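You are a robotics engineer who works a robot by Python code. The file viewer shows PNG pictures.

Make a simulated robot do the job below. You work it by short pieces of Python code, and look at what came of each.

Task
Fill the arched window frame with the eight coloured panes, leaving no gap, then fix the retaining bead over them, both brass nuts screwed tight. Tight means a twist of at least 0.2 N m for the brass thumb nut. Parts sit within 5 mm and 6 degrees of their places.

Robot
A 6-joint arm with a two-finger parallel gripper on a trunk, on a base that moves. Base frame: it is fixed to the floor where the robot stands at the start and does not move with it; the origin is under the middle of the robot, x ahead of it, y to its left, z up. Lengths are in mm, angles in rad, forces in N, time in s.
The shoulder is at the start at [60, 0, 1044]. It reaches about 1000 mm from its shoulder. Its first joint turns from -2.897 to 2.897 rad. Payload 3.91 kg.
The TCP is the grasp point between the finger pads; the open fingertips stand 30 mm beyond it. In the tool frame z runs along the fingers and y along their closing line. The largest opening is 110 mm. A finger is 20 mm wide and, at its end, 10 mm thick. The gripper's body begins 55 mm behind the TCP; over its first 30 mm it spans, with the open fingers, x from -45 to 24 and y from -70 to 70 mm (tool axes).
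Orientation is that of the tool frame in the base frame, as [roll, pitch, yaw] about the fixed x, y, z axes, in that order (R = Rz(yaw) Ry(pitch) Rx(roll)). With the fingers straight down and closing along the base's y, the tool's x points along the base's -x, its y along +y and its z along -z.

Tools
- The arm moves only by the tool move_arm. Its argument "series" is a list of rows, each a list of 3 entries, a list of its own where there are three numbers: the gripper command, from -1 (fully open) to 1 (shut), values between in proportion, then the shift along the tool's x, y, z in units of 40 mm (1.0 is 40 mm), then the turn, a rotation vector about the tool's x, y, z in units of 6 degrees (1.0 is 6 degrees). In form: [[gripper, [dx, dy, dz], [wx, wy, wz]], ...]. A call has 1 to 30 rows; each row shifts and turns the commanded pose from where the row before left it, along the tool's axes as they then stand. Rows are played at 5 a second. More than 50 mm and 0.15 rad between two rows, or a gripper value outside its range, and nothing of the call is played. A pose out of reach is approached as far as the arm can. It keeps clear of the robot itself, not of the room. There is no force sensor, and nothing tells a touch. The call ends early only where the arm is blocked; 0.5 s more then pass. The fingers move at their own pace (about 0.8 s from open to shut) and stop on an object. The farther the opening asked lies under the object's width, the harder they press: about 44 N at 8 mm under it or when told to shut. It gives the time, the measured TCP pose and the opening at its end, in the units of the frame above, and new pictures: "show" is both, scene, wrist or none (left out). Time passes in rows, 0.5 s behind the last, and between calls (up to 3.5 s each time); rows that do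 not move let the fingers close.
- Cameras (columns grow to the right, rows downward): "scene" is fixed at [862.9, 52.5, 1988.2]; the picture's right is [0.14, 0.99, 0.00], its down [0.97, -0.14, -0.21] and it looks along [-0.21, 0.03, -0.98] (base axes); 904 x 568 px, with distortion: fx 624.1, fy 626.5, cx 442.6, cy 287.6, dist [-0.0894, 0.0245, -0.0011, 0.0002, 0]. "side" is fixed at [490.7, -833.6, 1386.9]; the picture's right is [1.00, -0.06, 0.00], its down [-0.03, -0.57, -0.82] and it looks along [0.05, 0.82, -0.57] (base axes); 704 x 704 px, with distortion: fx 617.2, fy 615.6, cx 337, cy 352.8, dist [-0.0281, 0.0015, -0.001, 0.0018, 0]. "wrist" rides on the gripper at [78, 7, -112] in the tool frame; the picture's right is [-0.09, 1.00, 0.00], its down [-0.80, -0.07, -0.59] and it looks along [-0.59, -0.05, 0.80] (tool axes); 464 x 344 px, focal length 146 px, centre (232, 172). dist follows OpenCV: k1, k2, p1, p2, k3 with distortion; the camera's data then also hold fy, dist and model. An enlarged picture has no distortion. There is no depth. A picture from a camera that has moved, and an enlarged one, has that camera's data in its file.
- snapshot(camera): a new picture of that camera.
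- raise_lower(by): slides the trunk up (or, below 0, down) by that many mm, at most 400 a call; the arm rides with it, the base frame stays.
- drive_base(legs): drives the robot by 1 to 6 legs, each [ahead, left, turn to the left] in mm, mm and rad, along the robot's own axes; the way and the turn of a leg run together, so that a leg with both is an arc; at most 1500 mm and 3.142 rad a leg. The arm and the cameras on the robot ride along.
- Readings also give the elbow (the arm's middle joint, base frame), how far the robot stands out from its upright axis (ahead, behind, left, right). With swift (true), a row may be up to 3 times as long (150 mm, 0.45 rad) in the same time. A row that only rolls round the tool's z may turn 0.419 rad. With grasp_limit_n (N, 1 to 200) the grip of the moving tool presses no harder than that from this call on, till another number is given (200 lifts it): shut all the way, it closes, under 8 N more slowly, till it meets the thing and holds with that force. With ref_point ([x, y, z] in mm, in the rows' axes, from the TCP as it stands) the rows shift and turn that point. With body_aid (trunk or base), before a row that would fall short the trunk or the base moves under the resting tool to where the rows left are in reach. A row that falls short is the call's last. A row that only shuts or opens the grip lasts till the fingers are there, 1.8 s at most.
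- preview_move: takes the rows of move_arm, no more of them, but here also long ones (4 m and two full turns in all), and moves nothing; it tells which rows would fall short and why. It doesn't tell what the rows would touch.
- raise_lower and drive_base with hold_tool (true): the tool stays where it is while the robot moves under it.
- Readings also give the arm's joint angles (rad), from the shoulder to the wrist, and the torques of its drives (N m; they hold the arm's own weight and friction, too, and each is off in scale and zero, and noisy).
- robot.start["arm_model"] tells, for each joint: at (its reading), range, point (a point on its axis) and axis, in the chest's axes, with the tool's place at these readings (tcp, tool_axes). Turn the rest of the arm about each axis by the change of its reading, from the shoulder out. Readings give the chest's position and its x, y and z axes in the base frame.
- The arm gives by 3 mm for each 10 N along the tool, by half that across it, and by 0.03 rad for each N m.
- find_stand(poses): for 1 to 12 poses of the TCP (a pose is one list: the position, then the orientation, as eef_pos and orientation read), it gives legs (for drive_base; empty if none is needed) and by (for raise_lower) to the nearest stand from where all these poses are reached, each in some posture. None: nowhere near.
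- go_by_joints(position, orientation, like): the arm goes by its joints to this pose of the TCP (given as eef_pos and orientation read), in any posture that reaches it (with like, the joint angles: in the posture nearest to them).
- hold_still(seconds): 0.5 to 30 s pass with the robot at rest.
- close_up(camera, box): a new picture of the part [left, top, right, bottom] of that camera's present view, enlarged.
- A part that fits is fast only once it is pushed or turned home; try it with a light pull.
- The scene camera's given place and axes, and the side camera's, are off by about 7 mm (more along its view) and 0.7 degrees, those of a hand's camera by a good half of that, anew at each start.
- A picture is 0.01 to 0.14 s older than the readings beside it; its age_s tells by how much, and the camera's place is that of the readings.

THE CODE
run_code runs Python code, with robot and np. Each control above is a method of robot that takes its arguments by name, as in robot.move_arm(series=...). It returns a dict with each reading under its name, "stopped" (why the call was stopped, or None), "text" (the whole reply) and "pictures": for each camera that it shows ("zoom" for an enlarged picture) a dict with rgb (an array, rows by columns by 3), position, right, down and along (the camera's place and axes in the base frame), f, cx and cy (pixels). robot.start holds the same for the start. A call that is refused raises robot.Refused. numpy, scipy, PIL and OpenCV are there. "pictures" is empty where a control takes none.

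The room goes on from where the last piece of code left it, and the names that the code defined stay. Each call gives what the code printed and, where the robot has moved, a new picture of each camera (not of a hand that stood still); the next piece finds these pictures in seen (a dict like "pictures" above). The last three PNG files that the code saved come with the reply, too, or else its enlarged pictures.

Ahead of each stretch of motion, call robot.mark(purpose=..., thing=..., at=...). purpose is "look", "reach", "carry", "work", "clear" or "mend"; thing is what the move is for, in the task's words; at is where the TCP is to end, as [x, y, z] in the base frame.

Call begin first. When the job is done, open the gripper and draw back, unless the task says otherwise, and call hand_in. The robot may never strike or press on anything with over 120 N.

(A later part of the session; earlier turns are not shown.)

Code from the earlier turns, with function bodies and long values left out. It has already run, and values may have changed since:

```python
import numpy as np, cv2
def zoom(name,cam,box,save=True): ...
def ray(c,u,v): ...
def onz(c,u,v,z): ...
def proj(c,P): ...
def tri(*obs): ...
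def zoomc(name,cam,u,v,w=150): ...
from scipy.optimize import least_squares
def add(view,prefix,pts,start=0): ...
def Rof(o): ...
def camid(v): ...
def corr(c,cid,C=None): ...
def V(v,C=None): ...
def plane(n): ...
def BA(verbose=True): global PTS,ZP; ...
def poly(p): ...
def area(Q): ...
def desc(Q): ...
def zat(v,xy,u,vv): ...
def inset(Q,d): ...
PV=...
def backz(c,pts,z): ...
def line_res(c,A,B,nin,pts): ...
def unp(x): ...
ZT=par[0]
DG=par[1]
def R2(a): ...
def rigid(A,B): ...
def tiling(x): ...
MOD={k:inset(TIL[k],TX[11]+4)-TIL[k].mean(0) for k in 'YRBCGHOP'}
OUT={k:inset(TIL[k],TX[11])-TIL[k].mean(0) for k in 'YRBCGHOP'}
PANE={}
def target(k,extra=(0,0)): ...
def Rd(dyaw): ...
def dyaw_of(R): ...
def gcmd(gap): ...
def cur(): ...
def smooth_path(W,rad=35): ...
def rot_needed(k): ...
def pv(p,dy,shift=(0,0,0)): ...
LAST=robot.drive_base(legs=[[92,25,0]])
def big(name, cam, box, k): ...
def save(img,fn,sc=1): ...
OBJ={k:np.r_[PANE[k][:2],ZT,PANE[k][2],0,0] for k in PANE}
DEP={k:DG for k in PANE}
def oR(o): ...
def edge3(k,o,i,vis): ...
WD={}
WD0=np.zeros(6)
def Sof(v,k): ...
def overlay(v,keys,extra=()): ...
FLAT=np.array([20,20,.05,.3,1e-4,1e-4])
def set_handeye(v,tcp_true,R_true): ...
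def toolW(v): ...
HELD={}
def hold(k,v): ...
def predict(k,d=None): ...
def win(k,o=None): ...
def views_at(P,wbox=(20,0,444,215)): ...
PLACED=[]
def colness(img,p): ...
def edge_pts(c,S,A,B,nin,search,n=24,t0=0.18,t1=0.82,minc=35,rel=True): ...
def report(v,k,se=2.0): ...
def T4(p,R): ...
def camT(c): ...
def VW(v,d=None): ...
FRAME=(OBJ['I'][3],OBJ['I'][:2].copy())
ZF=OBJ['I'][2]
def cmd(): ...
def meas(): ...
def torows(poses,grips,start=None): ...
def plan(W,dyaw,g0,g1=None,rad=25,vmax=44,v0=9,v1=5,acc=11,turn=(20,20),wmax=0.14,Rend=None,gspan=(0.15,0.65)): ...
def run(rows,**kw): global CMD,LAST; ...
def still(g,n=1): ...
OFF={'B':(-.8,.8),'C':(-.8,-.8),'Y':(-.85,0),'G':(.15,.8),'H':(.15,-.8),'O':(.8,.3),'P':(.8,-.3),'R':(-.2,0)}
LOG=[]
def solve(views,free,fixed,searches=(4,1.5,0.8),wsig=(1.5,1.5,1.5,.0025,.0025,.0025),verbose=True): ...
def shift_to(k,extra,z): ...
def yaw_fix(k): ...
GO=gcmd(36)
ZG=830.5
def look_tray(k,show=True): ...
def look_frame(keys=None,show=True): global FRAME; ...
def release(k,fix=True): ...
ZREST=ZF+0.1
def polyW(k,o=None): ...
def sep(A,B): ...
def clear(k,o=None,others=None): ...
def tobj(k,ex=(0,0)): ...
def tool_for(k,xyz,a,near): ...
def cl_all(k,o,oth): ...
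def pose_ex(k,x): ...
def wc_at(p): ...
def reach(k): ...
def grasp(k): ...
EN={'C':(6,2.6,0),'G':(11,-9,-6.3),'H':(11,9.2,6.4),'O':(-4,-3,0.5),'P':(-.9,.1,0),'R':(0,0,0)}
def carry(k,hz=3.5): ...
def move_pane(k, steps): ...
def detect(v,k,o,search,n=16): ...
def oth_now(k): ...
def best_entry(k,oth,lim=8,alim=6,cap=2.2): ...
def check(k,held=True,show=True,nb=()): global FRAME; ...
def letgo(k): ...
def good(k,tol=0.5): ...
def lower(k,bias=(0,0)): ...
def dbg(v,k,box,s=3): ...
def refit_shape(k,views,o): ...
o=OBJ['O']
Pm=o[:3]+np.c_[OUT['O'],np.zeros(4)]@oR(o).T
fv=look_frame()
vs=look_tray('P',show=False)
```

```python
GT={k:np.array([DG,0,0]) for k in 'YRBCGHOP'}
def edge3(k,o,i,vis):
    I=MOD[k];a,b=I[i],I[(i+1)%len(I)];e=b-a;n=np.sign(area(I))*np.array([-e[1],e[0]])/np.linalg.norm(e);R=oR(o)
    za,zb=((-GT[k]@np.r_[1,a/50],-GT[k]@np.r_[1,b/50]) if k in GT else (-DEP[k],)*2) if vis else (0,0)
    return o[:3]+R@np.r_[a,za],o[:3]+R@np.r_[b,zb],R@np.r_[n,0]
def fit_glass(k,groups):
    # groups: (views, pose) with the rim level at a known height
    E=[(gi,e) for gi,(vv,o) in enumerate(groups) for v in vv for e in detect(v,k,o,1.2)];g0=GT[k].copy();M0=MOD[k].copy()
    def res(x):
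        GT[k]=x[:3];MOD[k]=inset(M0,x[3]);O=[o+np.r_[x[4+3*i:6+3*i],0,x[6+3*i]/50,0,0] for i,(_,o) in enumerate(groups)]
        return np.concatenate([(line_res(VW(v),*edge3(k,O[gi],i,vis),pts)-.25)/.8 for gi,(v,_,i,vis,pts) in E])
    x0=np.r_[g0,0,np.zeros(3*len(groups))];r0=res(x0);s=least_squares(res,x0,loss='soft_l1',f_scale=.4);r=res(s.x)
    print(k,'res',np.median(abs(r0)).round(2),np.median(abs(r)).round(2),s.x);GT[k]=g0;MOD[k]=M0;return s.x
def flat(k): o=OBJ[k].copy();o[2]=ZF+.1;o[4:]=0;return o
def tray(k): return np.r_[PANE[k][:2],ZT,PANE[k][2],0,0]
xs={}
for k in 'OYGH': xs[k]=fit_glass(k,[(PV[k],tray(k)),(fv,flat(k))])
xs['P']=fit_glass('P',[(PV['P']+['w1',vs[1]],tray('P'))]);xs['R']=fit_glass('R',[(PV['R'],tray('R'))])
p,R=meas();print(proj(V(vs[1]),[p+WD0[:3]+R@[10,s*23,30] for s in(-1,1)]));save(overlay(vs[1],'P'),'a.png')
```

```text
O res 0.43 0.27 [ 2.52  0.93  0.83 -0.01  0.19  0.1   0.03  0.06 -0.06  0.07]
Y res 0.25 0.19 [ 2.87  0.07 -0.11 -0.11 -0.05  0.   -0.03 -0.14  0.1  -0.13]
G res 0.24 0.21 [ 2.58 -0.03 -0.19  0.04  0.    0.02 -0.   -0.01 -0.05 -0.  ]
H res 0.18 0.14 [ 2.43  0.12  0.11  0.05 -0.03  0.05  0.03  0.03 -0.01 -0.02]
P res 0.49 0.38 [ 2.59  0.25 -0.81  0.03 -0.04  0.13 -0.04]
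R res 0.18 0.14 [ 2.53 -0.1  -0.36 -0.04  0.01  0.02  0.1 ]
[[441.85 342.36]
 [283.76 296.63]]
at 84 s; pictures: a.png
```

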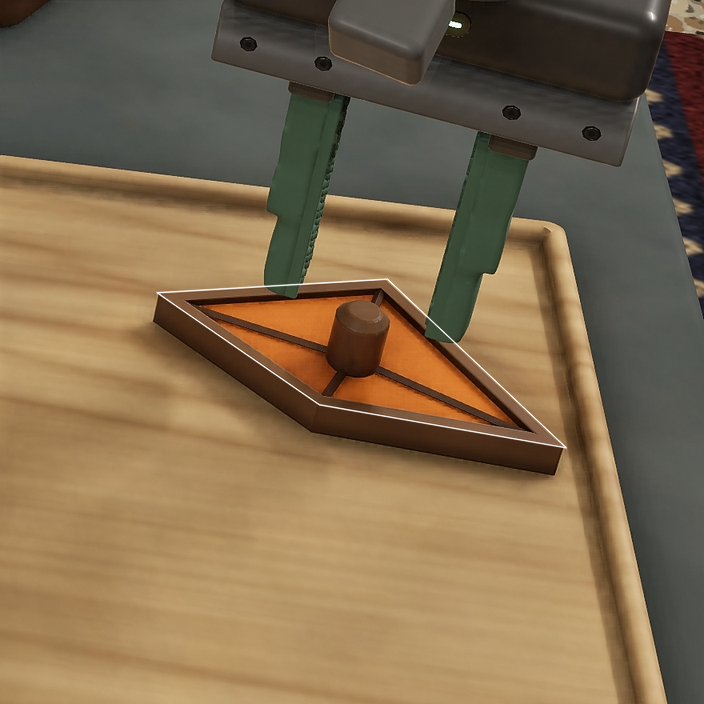

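```python
def fit_full(k,views,o,free_shape=False):
    E=[e for v in views for e in detect(v,k,o,1.2)];g0=GT[k].copy();M0=MOD[k].copy()
    def res(x,det=False):
        GT[k]=x[:3];MOD[k]=inset(M0,x[3]);O=o+x[4:10]*[1,1,1,.02,.02,.02]
        r=[(line_res(VW(v),*edge3(k,O,i,vis),pts)-.25) for v,_,i,vis,pts in E]
        return r if det else np.concatenate(r+[x[1:3]/.5])
    s=least_squares(res,np.r_[g0,np.zeros(7)],loss='soft_l1',f_scale=.4);r=res(s.x,True)
    print(k,np.median(abs(np.concatenate(r))).round(2),s.x,[(e[0][:6],e[2],int(e[3]),round(float(np.median(q[:len(q)//2])),1),round(float(np.median(q[len(q)//2:])),1)) for e,q in zip(E,r)]);GT[k]=g0;MOD[k]=M0
fit_full('O',['sc_e','sd_tray2'],tray('O'));fit_full('O',fv,flat('O'));fit_full('P',['sc_f',vs[1]],tray('P'))
save(dbg(vs[0],'P',[450,330,800,530]),'a.png');save(dbg('sc_f','P',[350,110,630,480],2),'b.png')
```

```text
O 0.2 [ 2.99  0.5   0.02 -0.2   0.06  0.01  0.38  0.12  0.34  0.35] [('sc_e', 0, 0, 0.1, 0.4), ('sc_e', 1, 0, -0.4, 0.1), ('sc_e', 2, 1, -0.2, 0.5), ('sc_e', 3, 1, -0.1, 0.1), ('sd_tra', 0, 1, -0.2, -0.5), ('sd_tra', 1, 1, 0.3, -0.1), ('sd_tra', 2, 0, 0.0, -0.1), ('sd_tra', 3, 0, 0.1, -0.2)]
O 0.13 [ 3.12  0.66 -0.07 -0.    0.06 -0.06  0.11  0.03 -0.28 -0.05] [('sc_39', 0, 1, 0.1, -0.1), ('sc_39', 1, 0, -0.1, 0.1), ('sc_39', 2, 0, 0.0, -0.1), ('sc_39', 3, 1, 0.1, -0.1), ('sd_39', 0, 1, 0.1, -0.2), ('sd_39', 1, 1, 0.1, 0.1), ('sd_39', 2, 0, -0.0, -0.2), ('sd_39', 3, 0, 0.2, -0.1)]
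P 0.14 [ 3.05  0.    0.3  -0.04 -0.08  0.01  0.25 -0.07 -0.27  0.31] [('sc_f', 0, 0, 0.1, -0.2), ('sc_f', 1, 0, 0.1, -0.1), ('sc_f', 2, 1, -0.2, -0.1), ('sc_f', 3, 1, 0.1, 0.1), ('sd_40', 0, 1, 0.2, -0.4), ('sd_40', 1, 1, 0.4, 0.0), ('sd_40', 2, 0, -0.0, -0.1), ('sd_40', 3, 0, 0.1, 0.1)]
at 84 s; pictures: a.png, b.png
```

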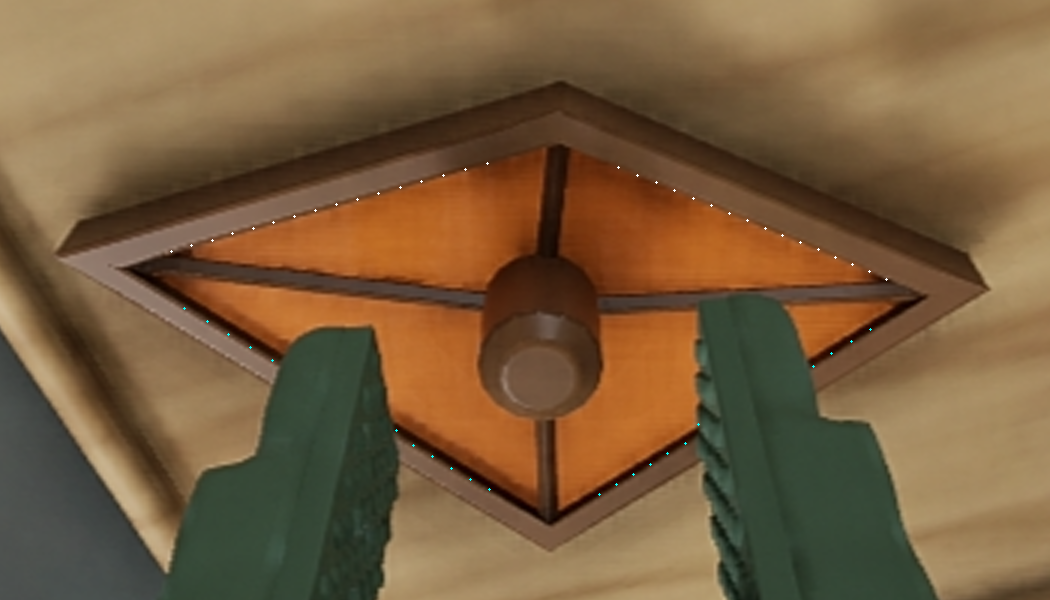

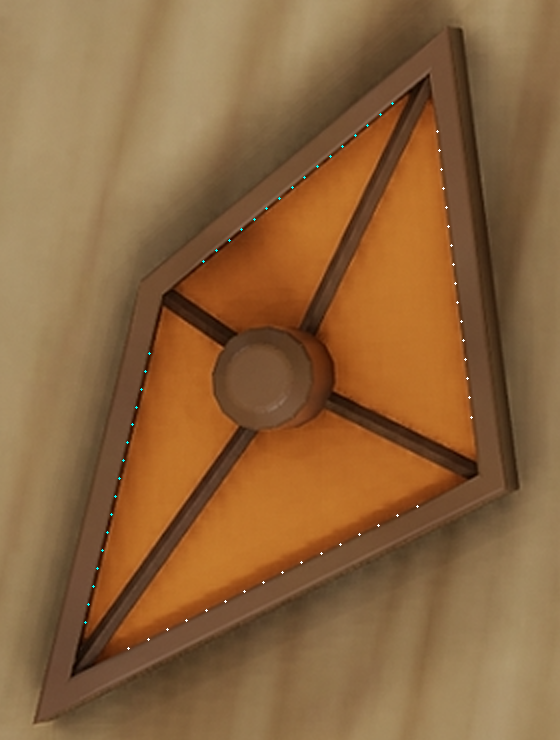

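```python
GT['O']=np.array([3.08,0,0]);GT['P']=np.array([3.08,0,0]);GT['Y']=np.array([2.9,0,0])
LOG.pop();WD.pop(vs[0]);solve(vs,{'P':FLAT},['R'],searches=(3,1.5,.8),wsig=(1.2,1.2,.6,.002,.002,.002))
LOG[:]=[l for l in LOG if l[0] not in('w35','w36')]
fr={k:np.array([2,2,.1,.03,.001,.001]) for k in PLACED}
for k in PLACED: OBJ[k]=flat(k)
solve(fv,fr,[],searches=(1.5,.8),verbose=False);print({k:win(k) for k in PLACED})
x=best_entry('P',oth_now('P'),8,5,cap=2.5);EN['P']=tuple(x[:3]);print(x,clear('P',pose_ex('P',x)),clear('P',tobj('P')))
def grasp(k):
    e=LOG[-1][2];p,R=cmd();g=np.r_[OBJ[k][:2],ZG]-np.r_[e[:2],0.5*(e[2]+wc_at(p)[0][2])]-R@np.array([-1.0,0,0])*[1,1,0]
    run(plan([g],dyaw_of(R),GO,v0=6,v1=4,vmax=9,acc=4)+still(GO)+still(1),grasp_limit_n=30)
    vs=views_at(OBJ[k][:3])
    solve(vs,{k:np.array([3,3,.1,.05,.002,.002])},[j for j in 'YRBCGHOP' if j not in PLACED and j!=k],searches=(3,1.5,.8),wsig=(1.2,1.2,.6,.002,.002,.002));hold(k,vs[0])
    return 14<LAST['finger_gap']<17 and np.linalg.norm(HELD[k][0]-[-1,0,34])<3.5
if grasp('P'):
    carry('P',hz=5);vs=check('P')
```

```text
w/P:4,0.31 sd/P:4,0.19 sc/P:1,1.17
   P [ 827.77 -201.54  796.73] [122.45  -0.     0.  ]
   W-read [-1.95  0.16 -0.51] [-0.21  0.26  0.22] W-cmd [-1.49 -1.84 -3.95  4.13 -2.17  3.62]
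{'B': array([-0.5 ,  0.79, -0.07]), 'Y': array([-0.36,  0.29,  0.14]), 'C': array([-0.58, -0.92,  0.04]), 'G': array([0.4 , 0.85, 0.01]), 'H': array([ 0.5 , -0.95,  0.07]), 'O': array([0.11, 1.29, 0.14])}
[-0.92  1.22  0.07  1.45] {'w3': 1.45, 'w4': 1.5, 'w5': 1.56, 'C': 1.68, 'H': 1.45, 'O': 1.45} {'w3': 1.29, 'w4': 0.11, 'w5': 0.05, 'C': 1.38, 'H': 0.46, 'O': 2.65}
t 85.6 tcp [828.8, -202.5, 832.0] dyaw 60.25 read-cmd [ 0.04 -1.93 -1.01] [ 0.39 -7.3   4.4 ] gap 14.9 rows 5
  w/P:4,0.24 sd/P:4,0.24
   P [ 828.08 -201.61  796.73] [122.55  -0.01   0.02]
   W-read [-1.67  0.14 -0.06] [ 0.15  0.24 -0.19] W-cmd [-1.63 -1.79 -1.07  0.55 -7.06  4.2 ]
in hand [-1.09 -0.31 35.21]
t 91.1 tcp [756.0, 65.8, 849.1] dyaw -78.76 read-cmd [-1.25 -2.08  1.48] [ 1.7  -2.23  6.9 ] gap 14.9 rows 22
  w/P:4,0.10 w/I:1,1.41 w/B:3,0.18 w/Y:3,0.31 w/C:5,0.10 w/G:3,0.52 w/H:3,0.14 w/O:4,1.19 w/F:6,0.21 sd/P:4,0.15 sd/I:1,0.48 sd/F:3,0.47 sc/I:1,0.44 sc/F:3,0.38
   P [755.49  64.73 813.4 ] [-16.47   0.21  -0.01]
   I [581.5  146.4  796.49] [-16.78   0.     0.  ]
   W-read [-0.91  0.26 -0.15] [-1.5  -2.4   0.06] W-cmd [-2.16 -1.82  1.33  0.2  -4.63  6.97]
  window offset [-0.83 -0.89  0.31] want (0.55, -0.9) top over frame 16.85 {} {'w3': 2.44, 'w4': 1.18, 'w5': 0.74, 'C': 0.57, 'H': -0.13, 'O': 2.57}
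in hand [-1.32  0.08 35.55]
at 91 s; pictures: scene, wrist, side, a.png
```

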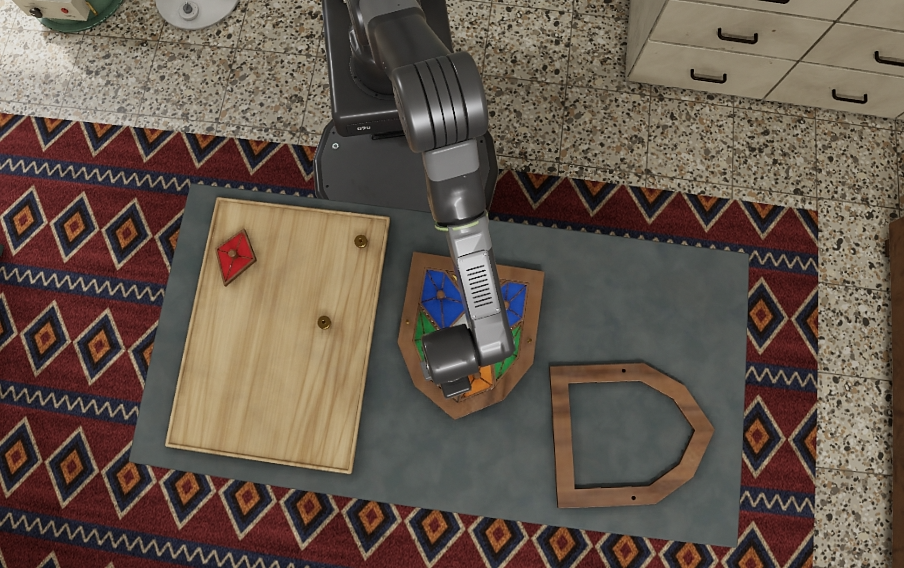

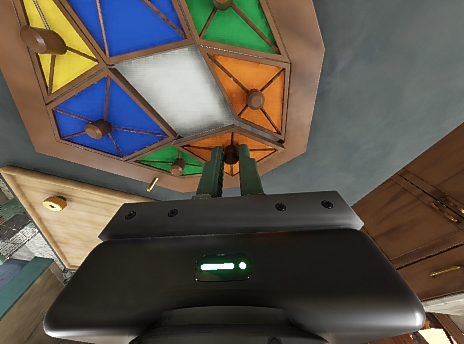

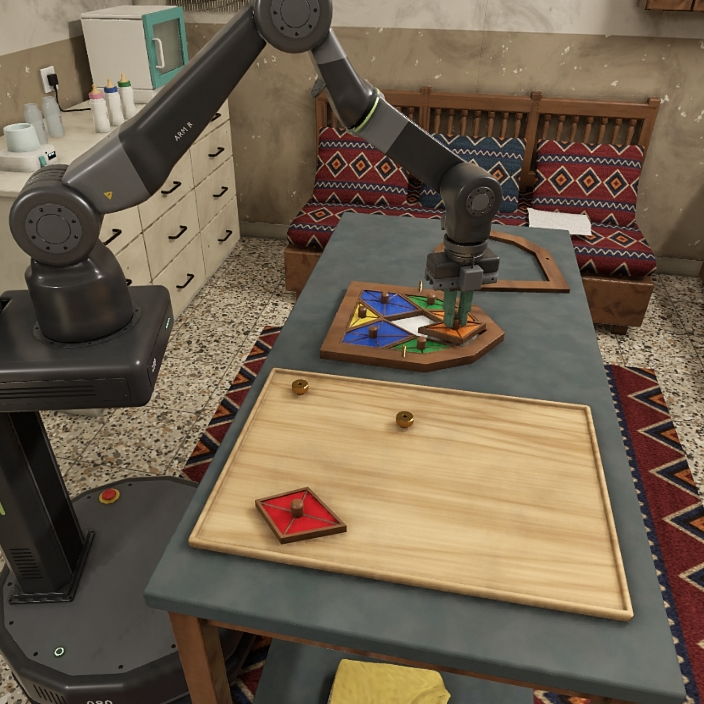

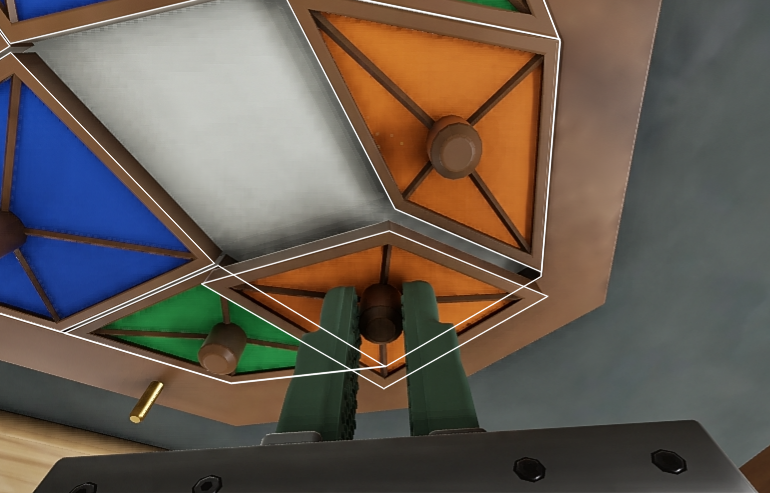

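```python
IED=set()
sv=OBJ['O'].copy()
solve(vs,{'O':np.array([1,1,1,.02,.02,.02])},list('BYCGHI'),searches=(1.5,.8));print(win('O'));report(vs[0],'O',1.2)
LOG.pop()
e=EN['P'];move_pane('P',[(*e,ZF+14.5),(*e,ZF+12.6)]);vs=check('P',nb='O')
```

```text
w/O:4,0.37 w/B:3,0.19 w/Y:3,0.26 w/C:5,0.10 w/G:3,0.19 w/H:3,0.15 w/F:6,0.21 sd/O:4,0.89 sc/O:3,0.33
   O [772.99 118.02 797.61] [-16.43   0.18  -1.32]
   W-read [-0.96  0.14 -0.15] [-0.91 -2.56 -0.54] W-cmd [-2.21 -1.94  1.34  0.79 -4.79  6.36]
[0.53 1.04 0.35]
w42/O:  e0w[-0.05,0.11]n16 e1w[-0.35,0.07]n16 e2w[-0.18,0.43]n16 e3w[-0.08,0.10]n16
t 91.8 tcp [759.5, 67.6, 843.0] dyaw -79.27 read-cmd [ 1.46 -1.3  -0.36] [ 1.91 -3.41  2.06] gap 14.9 rows 2
  w/P:4,0.15 w/O:4,0.49 w/B:3,0.16 w/Y:3,0.29 w/C:5,0.12 w/G:3,0.20 w/H:4,0.11 w/F:5,0.24 sd/P:4,0.20 sd/O:4,0.63 sd/F:3,0.36 sc/O:2,0.29 sc/F:3,0.49
   P [757.7   66.4  808.42] [-16.91   0.23  -0.1 ]
   I [581.41 146.59 796.49] [-16.84   0.     0.  ]
   O [772.94 118.06 797.61] [-16.5    0.18  -1.32]
   W-read [-2.05  0.01  0.67] [-1.56 -2.1  -0.08] W-cmd [-0.59 -1.29  0.31  0.35 -5.51  1.98]
  window offset [ 0.96  1.38 -0.07] want (0.55, -0.9) top over frame 11.87 {'O': array([0.58, 1.11, 0.34])} {'w3': -0.23, 'w4': 0.87, 'w5': 1.8, 'C': 3.22, 'H': 2.54, 'O': 0.15}
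in hand [-1.17 -0.07 35.26]
at 92 s; pictures: scene, wrist, side, a.png
```

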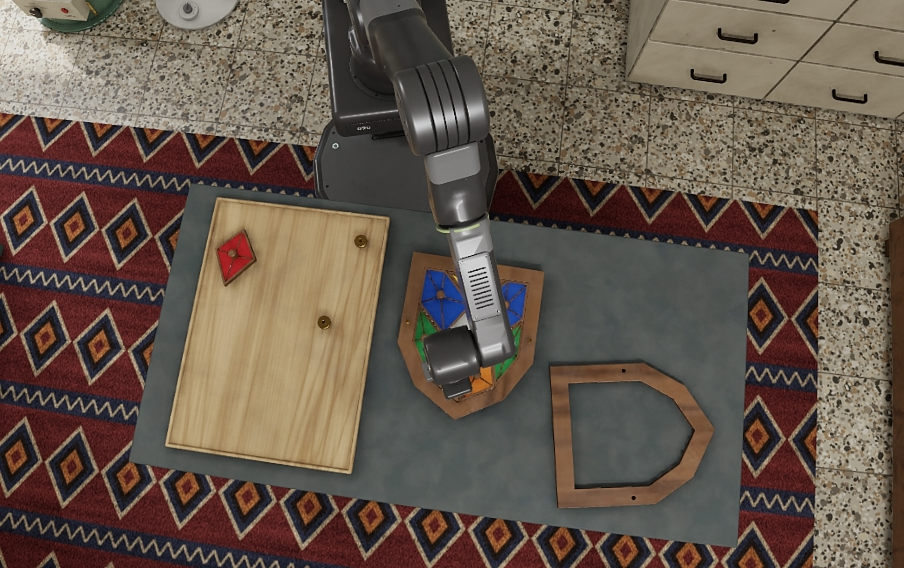

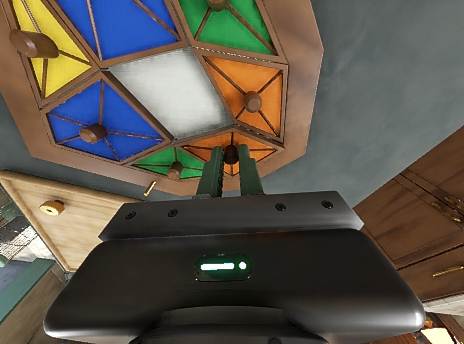

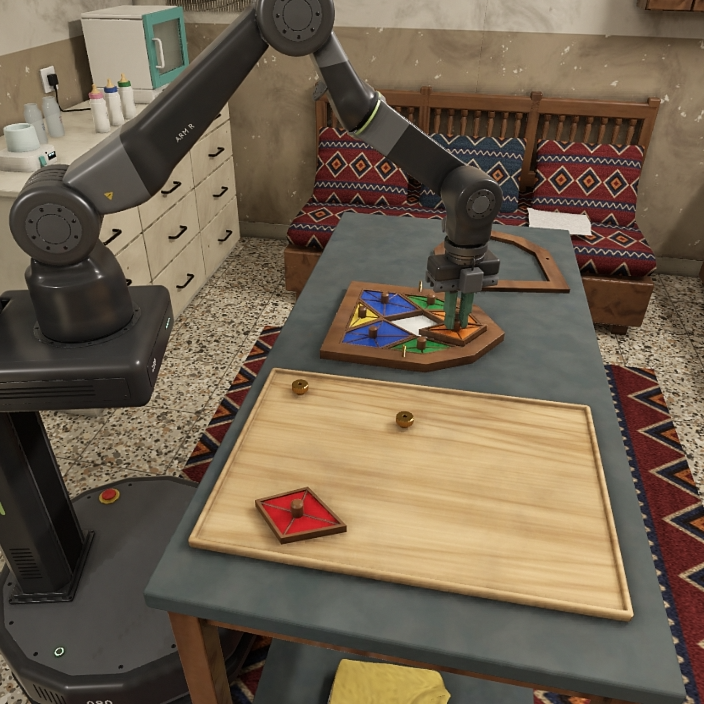

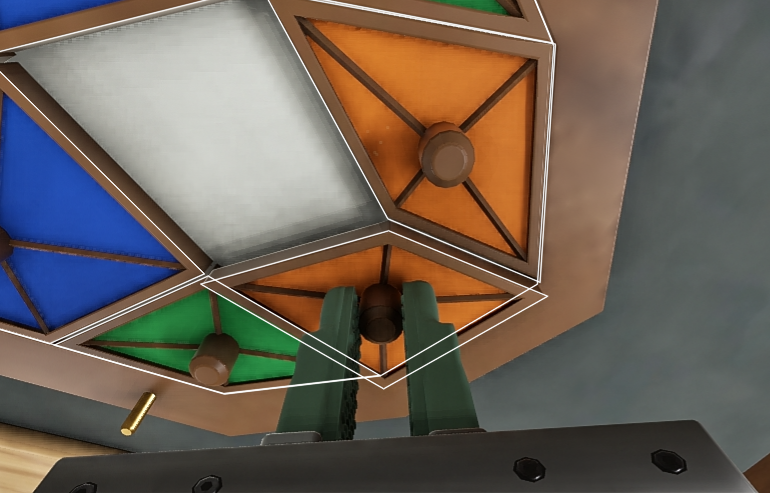

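```python
OBJ['O']=sv.copy()
def check(k,held=True,show=True,nb=(),skip='O'):
    global FRAME
    if held: predict(k)
    vs=views_at(OBJ[k][:3])
    fr={k:np.array([3,3,1.,.03,.01,.01]),'I':np.array([.05,.05,.02,.0003,1e-5,1e-5])}
    for j in nb: fr[j]=np.array([.5,.5,.02,.005,1e-4,1e-4])
    solve(vs,fr,[j for j in PLACED if j not in fr and j not in skip],searches=(3,1.5,.8))
    FRAME=(OBJ['I'][3],OBJ['I'][:2].copy())
    print('  window offset',win(k),'want',OFF[k],'top over frame %.2f'%(OBJ[k][2]-ZF),{j:win(j) for j in nb},clear(k))
    if held: hold(k,vs[0])
    if show: save(overlay(vs[0],['I',k]+PLACED)[150:,250:1020],'a.png')
    return vs
OBJ['I'][:2]=[581.62,146.33];OBJ['I'][3]=np.radians(-16.76);OBJ['F']=OBJ['I'].copy();FRAME=(OBJ['I'][3],OBJ['I'][:2].copy())
e=EN['P'];move_pane('P',[(e[0],e[1]-0.4,e[2],OBJ['P'][2])]);vs=check('P')
if min(clear('P').values())>0.75:
    w=win('P');c=(w[0]-OFF['P'][0],w[1]-OFF['P'][1],w[2])
    move_pane('P',[(*c,ZF+9.5),(*c,ZF+6),(*c,ZF+3),(*c,ZF+1.2),(0,0,0,ZREST+.3)]);vs=check('P')
```

```text
t 92.5 tcp [757.4, 67.3, 844.4] dyaw -79.27 read-cmd [ 0.74 -0.56  1.04] [ 3.66 -1.87 -1.83] gap 14.9 rows 1
  w/P:4,0.07 w/B:3,0.12 w/Y:3,0.23 w/C:5,0.12 w/G:3,0.15 w/H:3,0.16 w/F:5,0.20 sd/P:4,0.20 sd/F:3,0.62 sc/F:3,0.36
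   P [756.1   65.72 807.97] [-17.01   0.27  -0.1 ]
   I [581.59 146.35 796.48] [-16.76   0.     0.  ]
   W-read [-1.8  -0.29 -0.91] [-2.53 -4.32 -0.47] W-cmd [-1.07 -0.85  0.13  1.13 -6.19 -2.29]
  window offset [-0.66  0.2  -0.25] want (0.55, -0.9) top over frame 11.42 {} {'w3': 1.78, 'w4': 1.49, 'w5': 1.63, 'C': 1.64, 'H': 1.1, 'O': 1.53}
in hand [-1.31  0.14 35.52]
t 93.7 tcp [757.9, 65.3, 833.5] dyaw -78.76 read-cmd [ 0.4  -1.16  1.16] [5.25 0.51 2.78] gap 14.9 rows 5
  w/P:4,0.11 w/B:2,0.17 w/Y:2,0.21 w/C:5,0.11 w/G:3,0.13 w/H:4,0.14 w/F:5,0.22 sd/P:4,0.19 sd/F:3,0.55 sc/F:3,0.36
   P [757.25  64.54 798.18] [-16.48   0.42   0.11]
   I [581.56 146.36 796.48] [-16.77   0.     0.  ]
   W-read [-0.94  0.43  0.19] [-1.49 -4.45 -0.86] W-cmd [-0.54 -0.73  1.35  3.74 -3.94  1.93]
  window offset [ 0.82 -0.57  0.29] want (0.55, -0.9) top over frame 1.63 {} {'w3': 0.86, 'w4': -0.07, 'w5': 0.17, 'C': 1.58, 'H': 0.62, 'O': 2.25}
in hand [-1.28  0.   35.5 ]
at 94 s; pictures: scene, wrist, side, a.png
```

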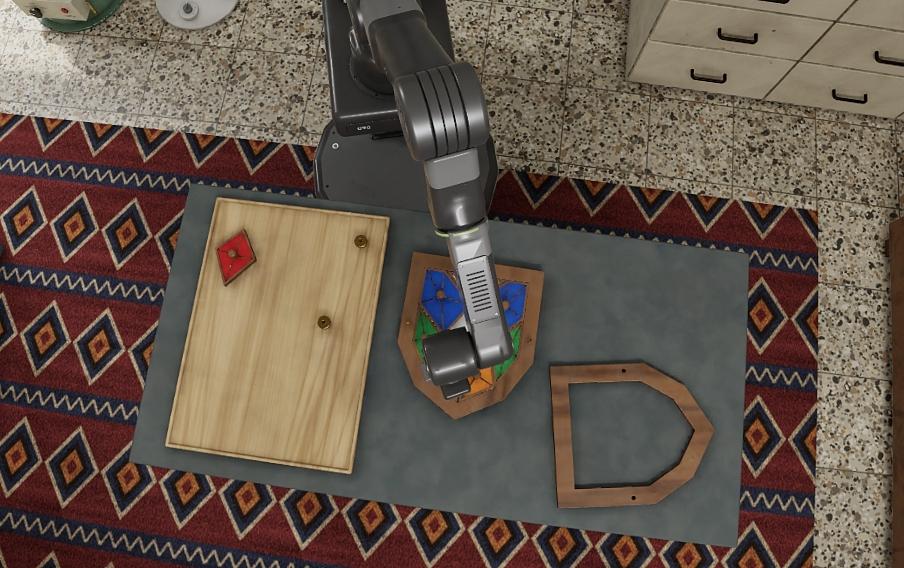

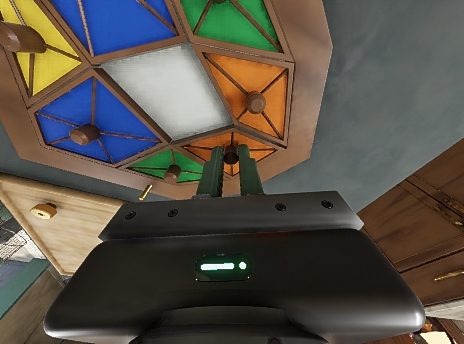

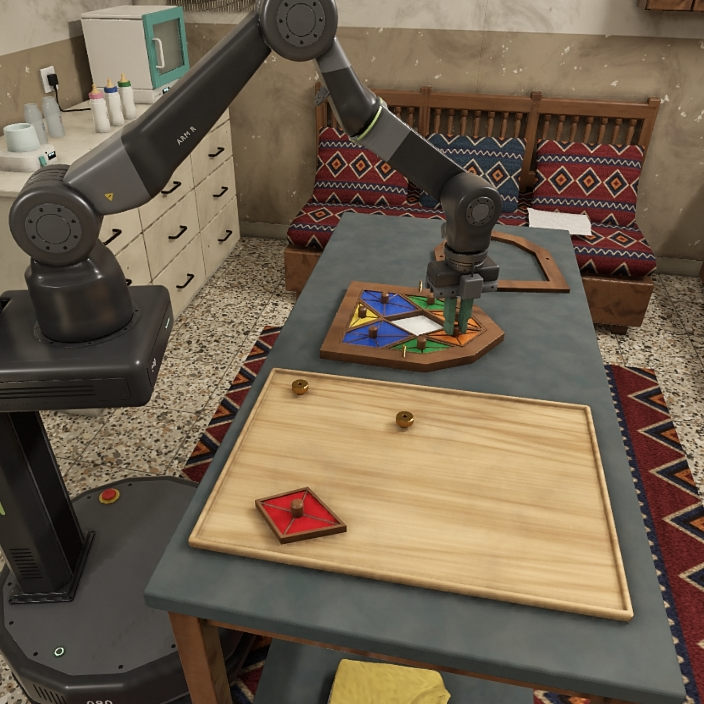

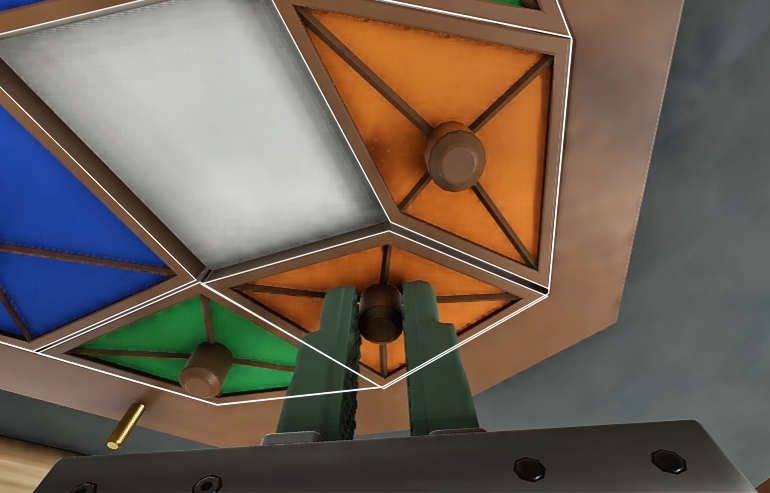

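```python
w=win('P');move_pane('P',[(w[0]-OFF['P'][0]-.2,w[1]-OFF['P'][1]-.1,w[2],ZREST+.1)]);OBJ['P'][2]=ZREST
letgo('P');reach('R');fv=look_frame();vs=look_tray('R',show=False)
```

```text
t 94.2 tcp [757.7, 65.2, 831.9] dyaw -78.87 read-cmd [ 0.42 -1.22  0.99] [ 4.65 -1.65  0.78] gap 14.9 rows 1
t 95.2 tcp [758.7, 64.5, 830.7] dyaw -78.87 read-cmd [ 1.42 -1.92 -0.21] [ 2.92 -3.2   0.78] gap 35.9 rows 1
t 98.5 tcp [475.5, -324.7, 857.2] dyaw -89.70 read-cmd [-0.48 -2.69  2.78] [-0.36  0.33  5.2 ] gap 35.9 rows 15
frame [581.65 146.34] -16.77
   B offset [-0.49  0.8  -0.09] top 0.09 tilt [ 0.06 -0.01]
   Y offset [-0.24  0.2   0.19] top 0.33 tilt [0.07 0.27]
   C offset [-0.56 -0.94  0.11] top 0.18 tilt [0.07 0.1 ]
   G offset [0.35 0.9  0.04] top -0.04 tilt [0.02 0.03]
   H offset [ 0.51 -0.94  0.11] top 0.13 tilt [0.07 0.1 ]
   O offset [0.1  1.31 0.17] top 0.19 tilt [-0.14  0.27]
   P offset [ 0.78 -0.7   0.11] top 0.42 tilt [0.1  0.01]
  w/R:4,0.10 sd/R:4,0.28 sc/R:4,0.12
   R [ 476.2  -323.3   796.72] [157.1  -0.    0. ]
   W-read [-1.41  0.58 -1.33] [ 0.25  0.06 -0.17] W-cmd [-1.89 -2.11  1.45 -0.11  0.39  5.03]
  moved [-0.03 -0.01] 0.05
at 99 s; pictures: scene, wrist, side, b.png
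```

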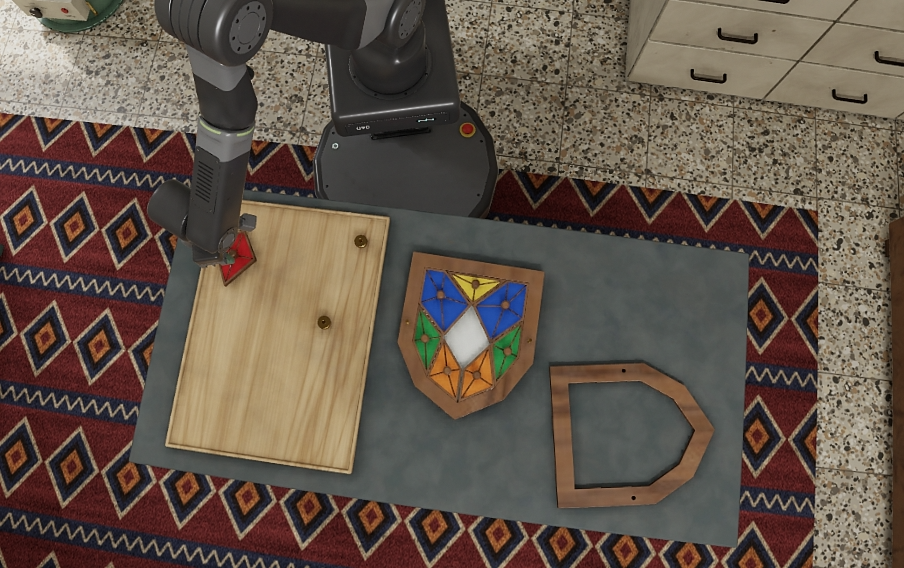

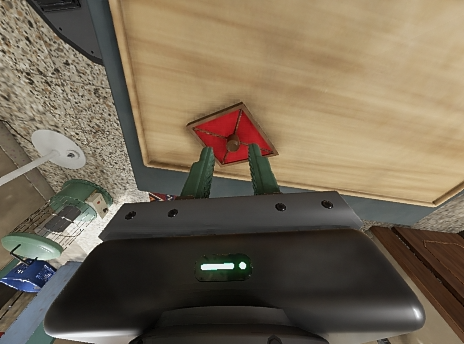

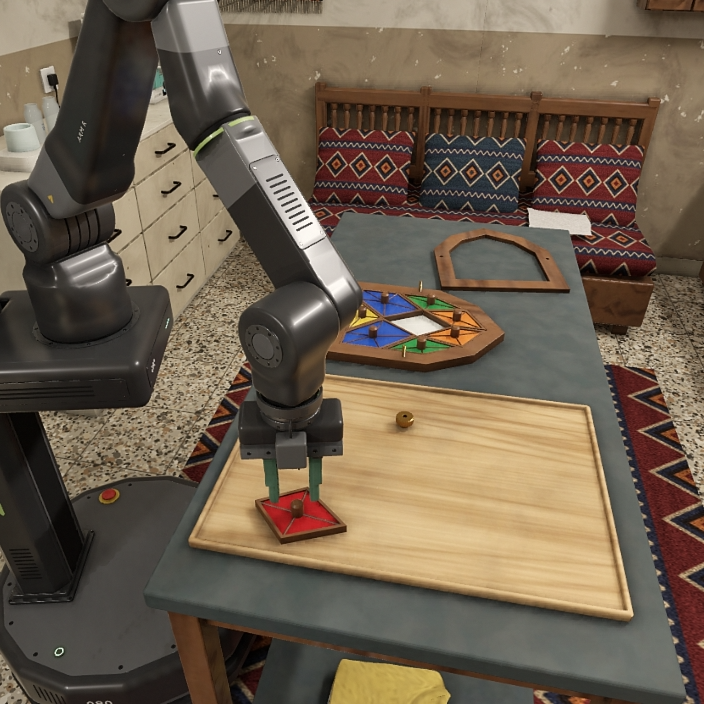

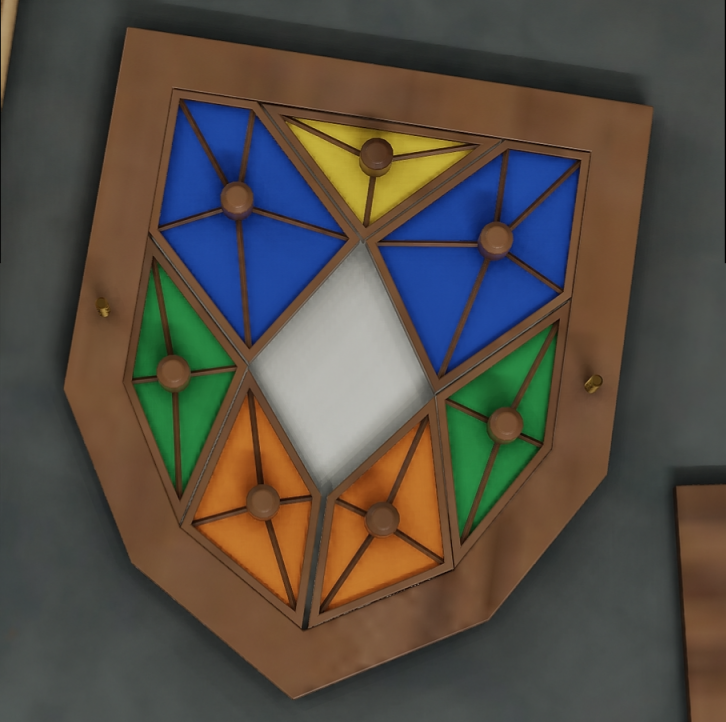

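```python
for k in PLACED: OBJ[k]=flat(k)
x=best_entry('R',oth_now('R'),3,2,cap=2.5);OFF['R']=(OFF['R'][0]+x[0],OFF['R'][1]+x[1]);EN['R']=(0,0,0);print(x,OFF['R'],clear('R',tobj('R')))
if grasp('R'):
    carry('R',hz=3.5);vs=check('R',skip='OP')
```

```text
[ 0.35 -0.08  0.29  1.35] (np.float64(0.14634488784043614), np.float64(-0.08448858794957778)) {'B': 1.48, 'Y': 1.12, 'C': 1.48, 'G': 1.42, 'H': 1.36, 'O': 1.37, 'P': 1.34}
t 101.3 tcp [479.5, -321.7, 830.9] dyaw -89.70 read-cmd [ 1.4  -1.51  0.82] [-0.35 -2.67  5.21] gap 14.9 rows 6
  w/R:4,0.20 sd/R:4,0.31 sc/R:3,0.11
   R [ 478.05 -322.88  796.74] [156.94  -0.07   0.03]
   W-read [-1.3   0.86 -0.29] [-0.2  -0.47 -0.49] W-cmd [ 0.11 -0.64  0.53 -0.55 -3.14  4.72]
in hand [-1.97 -0.16 33.87]
t 107.3 tcp [702.3, 107.8, 845.9] dyaw 96.29 read-cmd [ 0.4  -1.62  1.31] [ 1.35 -0.69 -1.92] gap 14.9 rows 28
  w/R:4,0.08 w/B:3,0.17 w/Y:3,0.22 w/C:5,0.21 w/G:3,0.25 w/H:4,0.14 w/F:6,0.24 sd/R:4,0.12 sd/F:4,0.38 sc/R:1,0.08 sc/F:4,0.24
   R [701.6  108.71 811.4 ] [-17.08  -0.27   0.37]
   I [581.66 146.38 796.48] [-16.76   0.     0.  ]
   W-read [-0.45 -1.   -0.47] [-1.15  0.68  0.56] W-cmd [-0.05 -2.62  0.84  0.21 -0.01 -1.36]
  window offset [ 1.22 -1.49 -0.32] want (np.float64(0.14634488784043614), np.float64(-0.08448858794957778)) top over frame 14.85 {} {'B': 3.02, 'Y': 2.58, 'C': 0.82, 'G': 3.04, 'H': 0.2, 'O': 1.6, 'P': -0.61}
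in hand [-1.96 -0.08 34.03]
at 107 s; pictures: scene, wrist, side, a.png
```

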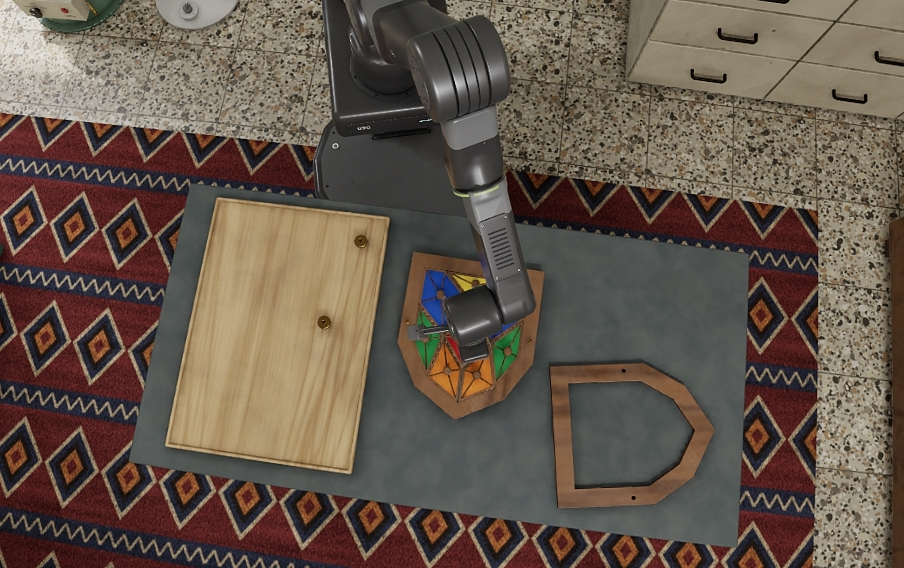

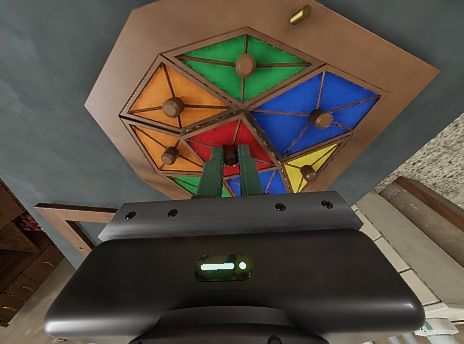

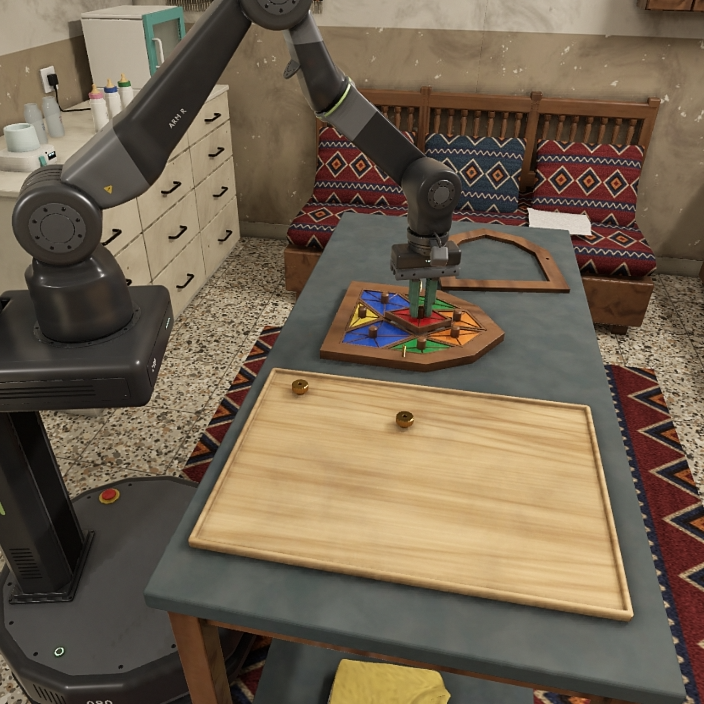

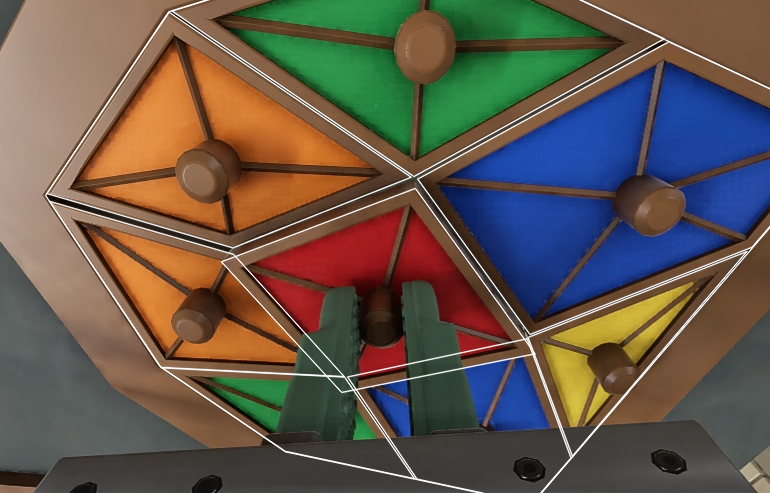

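```python
move_pane('R',[(0.4,-0.35,0.15,ZF+12.6)]);vs=check('R',skip='OP')
if min(clear('R').values())>0.6:
    w=win('R');c=(.5*(w[0]-OFF['R'][0]),.5*(w[1]-OFF['R'][1]),w[2])
    move_pane('R',[(*c,ZF+9.8),(*c,ZF+6),(*c,ZF+3),(*c,ZF+1.),(*c,ZREST-.2)]);vs=check('R',skip='OP')
```

```text
t 107.8 tcp [703.3, 108.6, 843.8] dyaw 96.75 read-cmd [ 1.73 -2.03  1.46] [-0.51 -1.91 -2.1 ] gap 14.9 rows 1
  w/R:4,0.07 w/B:3,0.10 w/Y:3,0.23 w/C:5,0.17 w/G:3,0.23 w/H:4,0.14 w/F:5,0.24 sd/R:4,0.17 sd/F:4,0.38 sc/R:1,0.11 sc/F:4,0.26
   R [702.42 110.4  809.66] [-16.55  -0.36   0.28]
   I [581.66 146.4  796.47] [-16.76   0.     0.  ]
   W-read [-0.62 -0.11 -0.02] [-0.67  0.62  1.94] W-cmd [ 1.12 -2.13  1.44 -1.18 -1.29 -0.16]
  window offset [1.53 0.34 0.21] want (np.float64(0.14634488784043614), np.float64(-0.08448858794957778)) top over frame 13.11 {} {'B': 1.69, 'Y': 1.9, 'C': 2.6, 'G': 1.19, 'H': 2.2, 'O': 0.13, 'P': 0.92}
in hand [-2.01 -0.04 34.11]
at 108 s; pictures: scene, wrist, side, a.png
```

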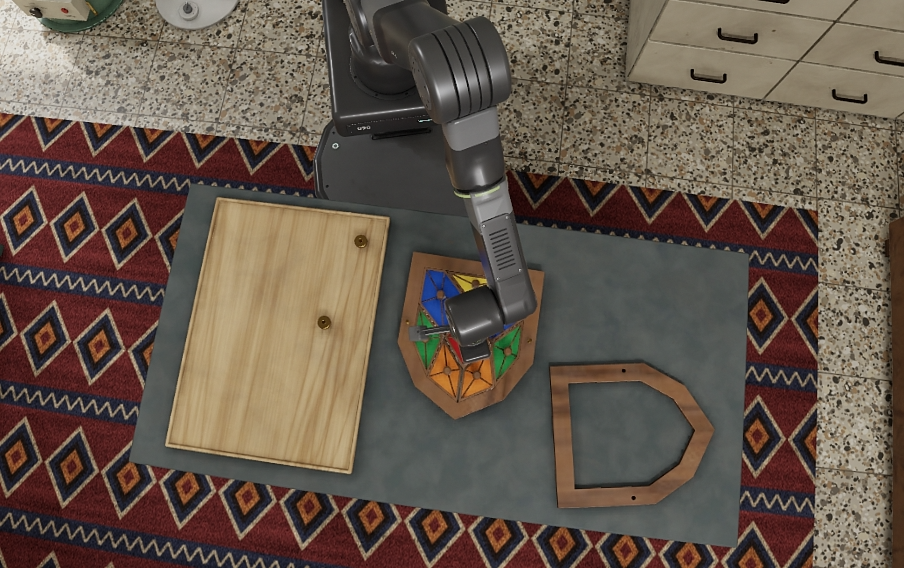

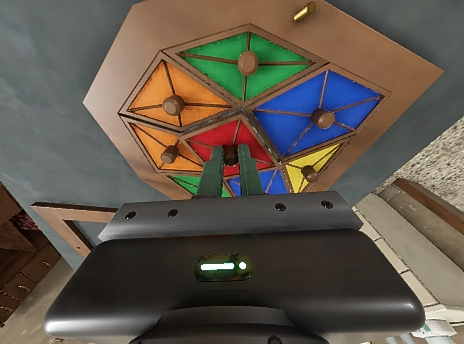

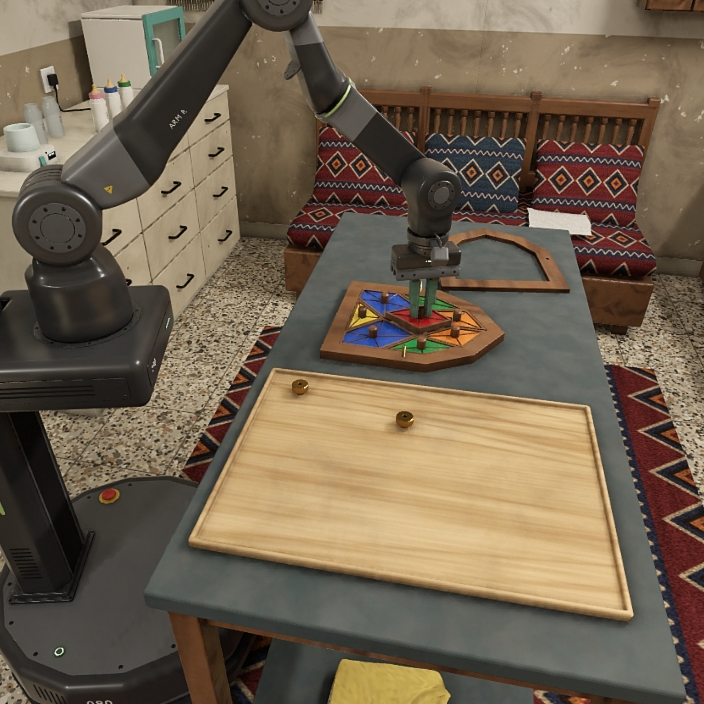

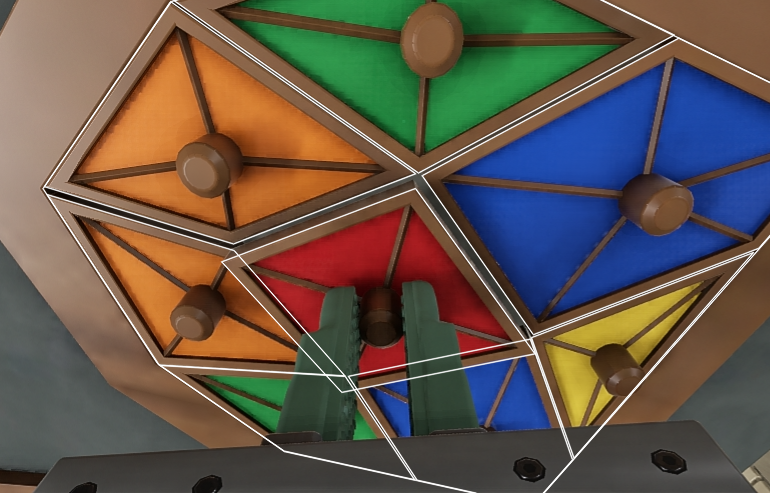

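```python
c=(0.45,0.05,0.2)
move_pane('R',[(*c,ZF+12.2),(*c,ZF+10.6),(*c,ZF+8.5),(*c,ZF+5),(*c,ZF+2),(*c,ZREST+.1)]);vs=check('R',skip='OP')
```

```text
t 109.3 tcp [700.9, 108.4, 831.5] dyaw 96.75 read-cmd [ 0.34 -2.14  2.07] [-0.51 -1.91 -1.94] gap 14.9 rows 6
  w/R:4,0.16 w/B:3,0.17 w/Y:3,0.11 w/C:5,0.16 w/G:2,0.17 w/H:4,0.12 w/F:5,0.26 sd/R:4,0.20 sd/F:4,0.31 sc/R:1,0.03 sc/F:4,0.27
   R [699.78 109.42 797.09] [-16.65  -0.4    0.26]
   I [581.66 146.41 796.47] [-16.75   0.     0.  ]
   W-read [-0.81 -0.82 -0.52] [-0.46  0.66  1.42] W-cmd [-0.47 -2.96  1.55 -0.97 -1.25 -0.52]
  window offset [-0.71 -1.37  0.1 ] want (np.float64(0.14634488784043614), np.float64(-0.08448858794957778)) top over frame 0.54 {} {'B': 1.93, 'Y': 1.43, 'C': 0.06, 'G': 2.91, 'H': 0.94, 'O': 2.88, 'P': 1.05}
in hand [-1.95  0.   33.88]
at 109 s; pictures: scene, wrist, side, a.png
```

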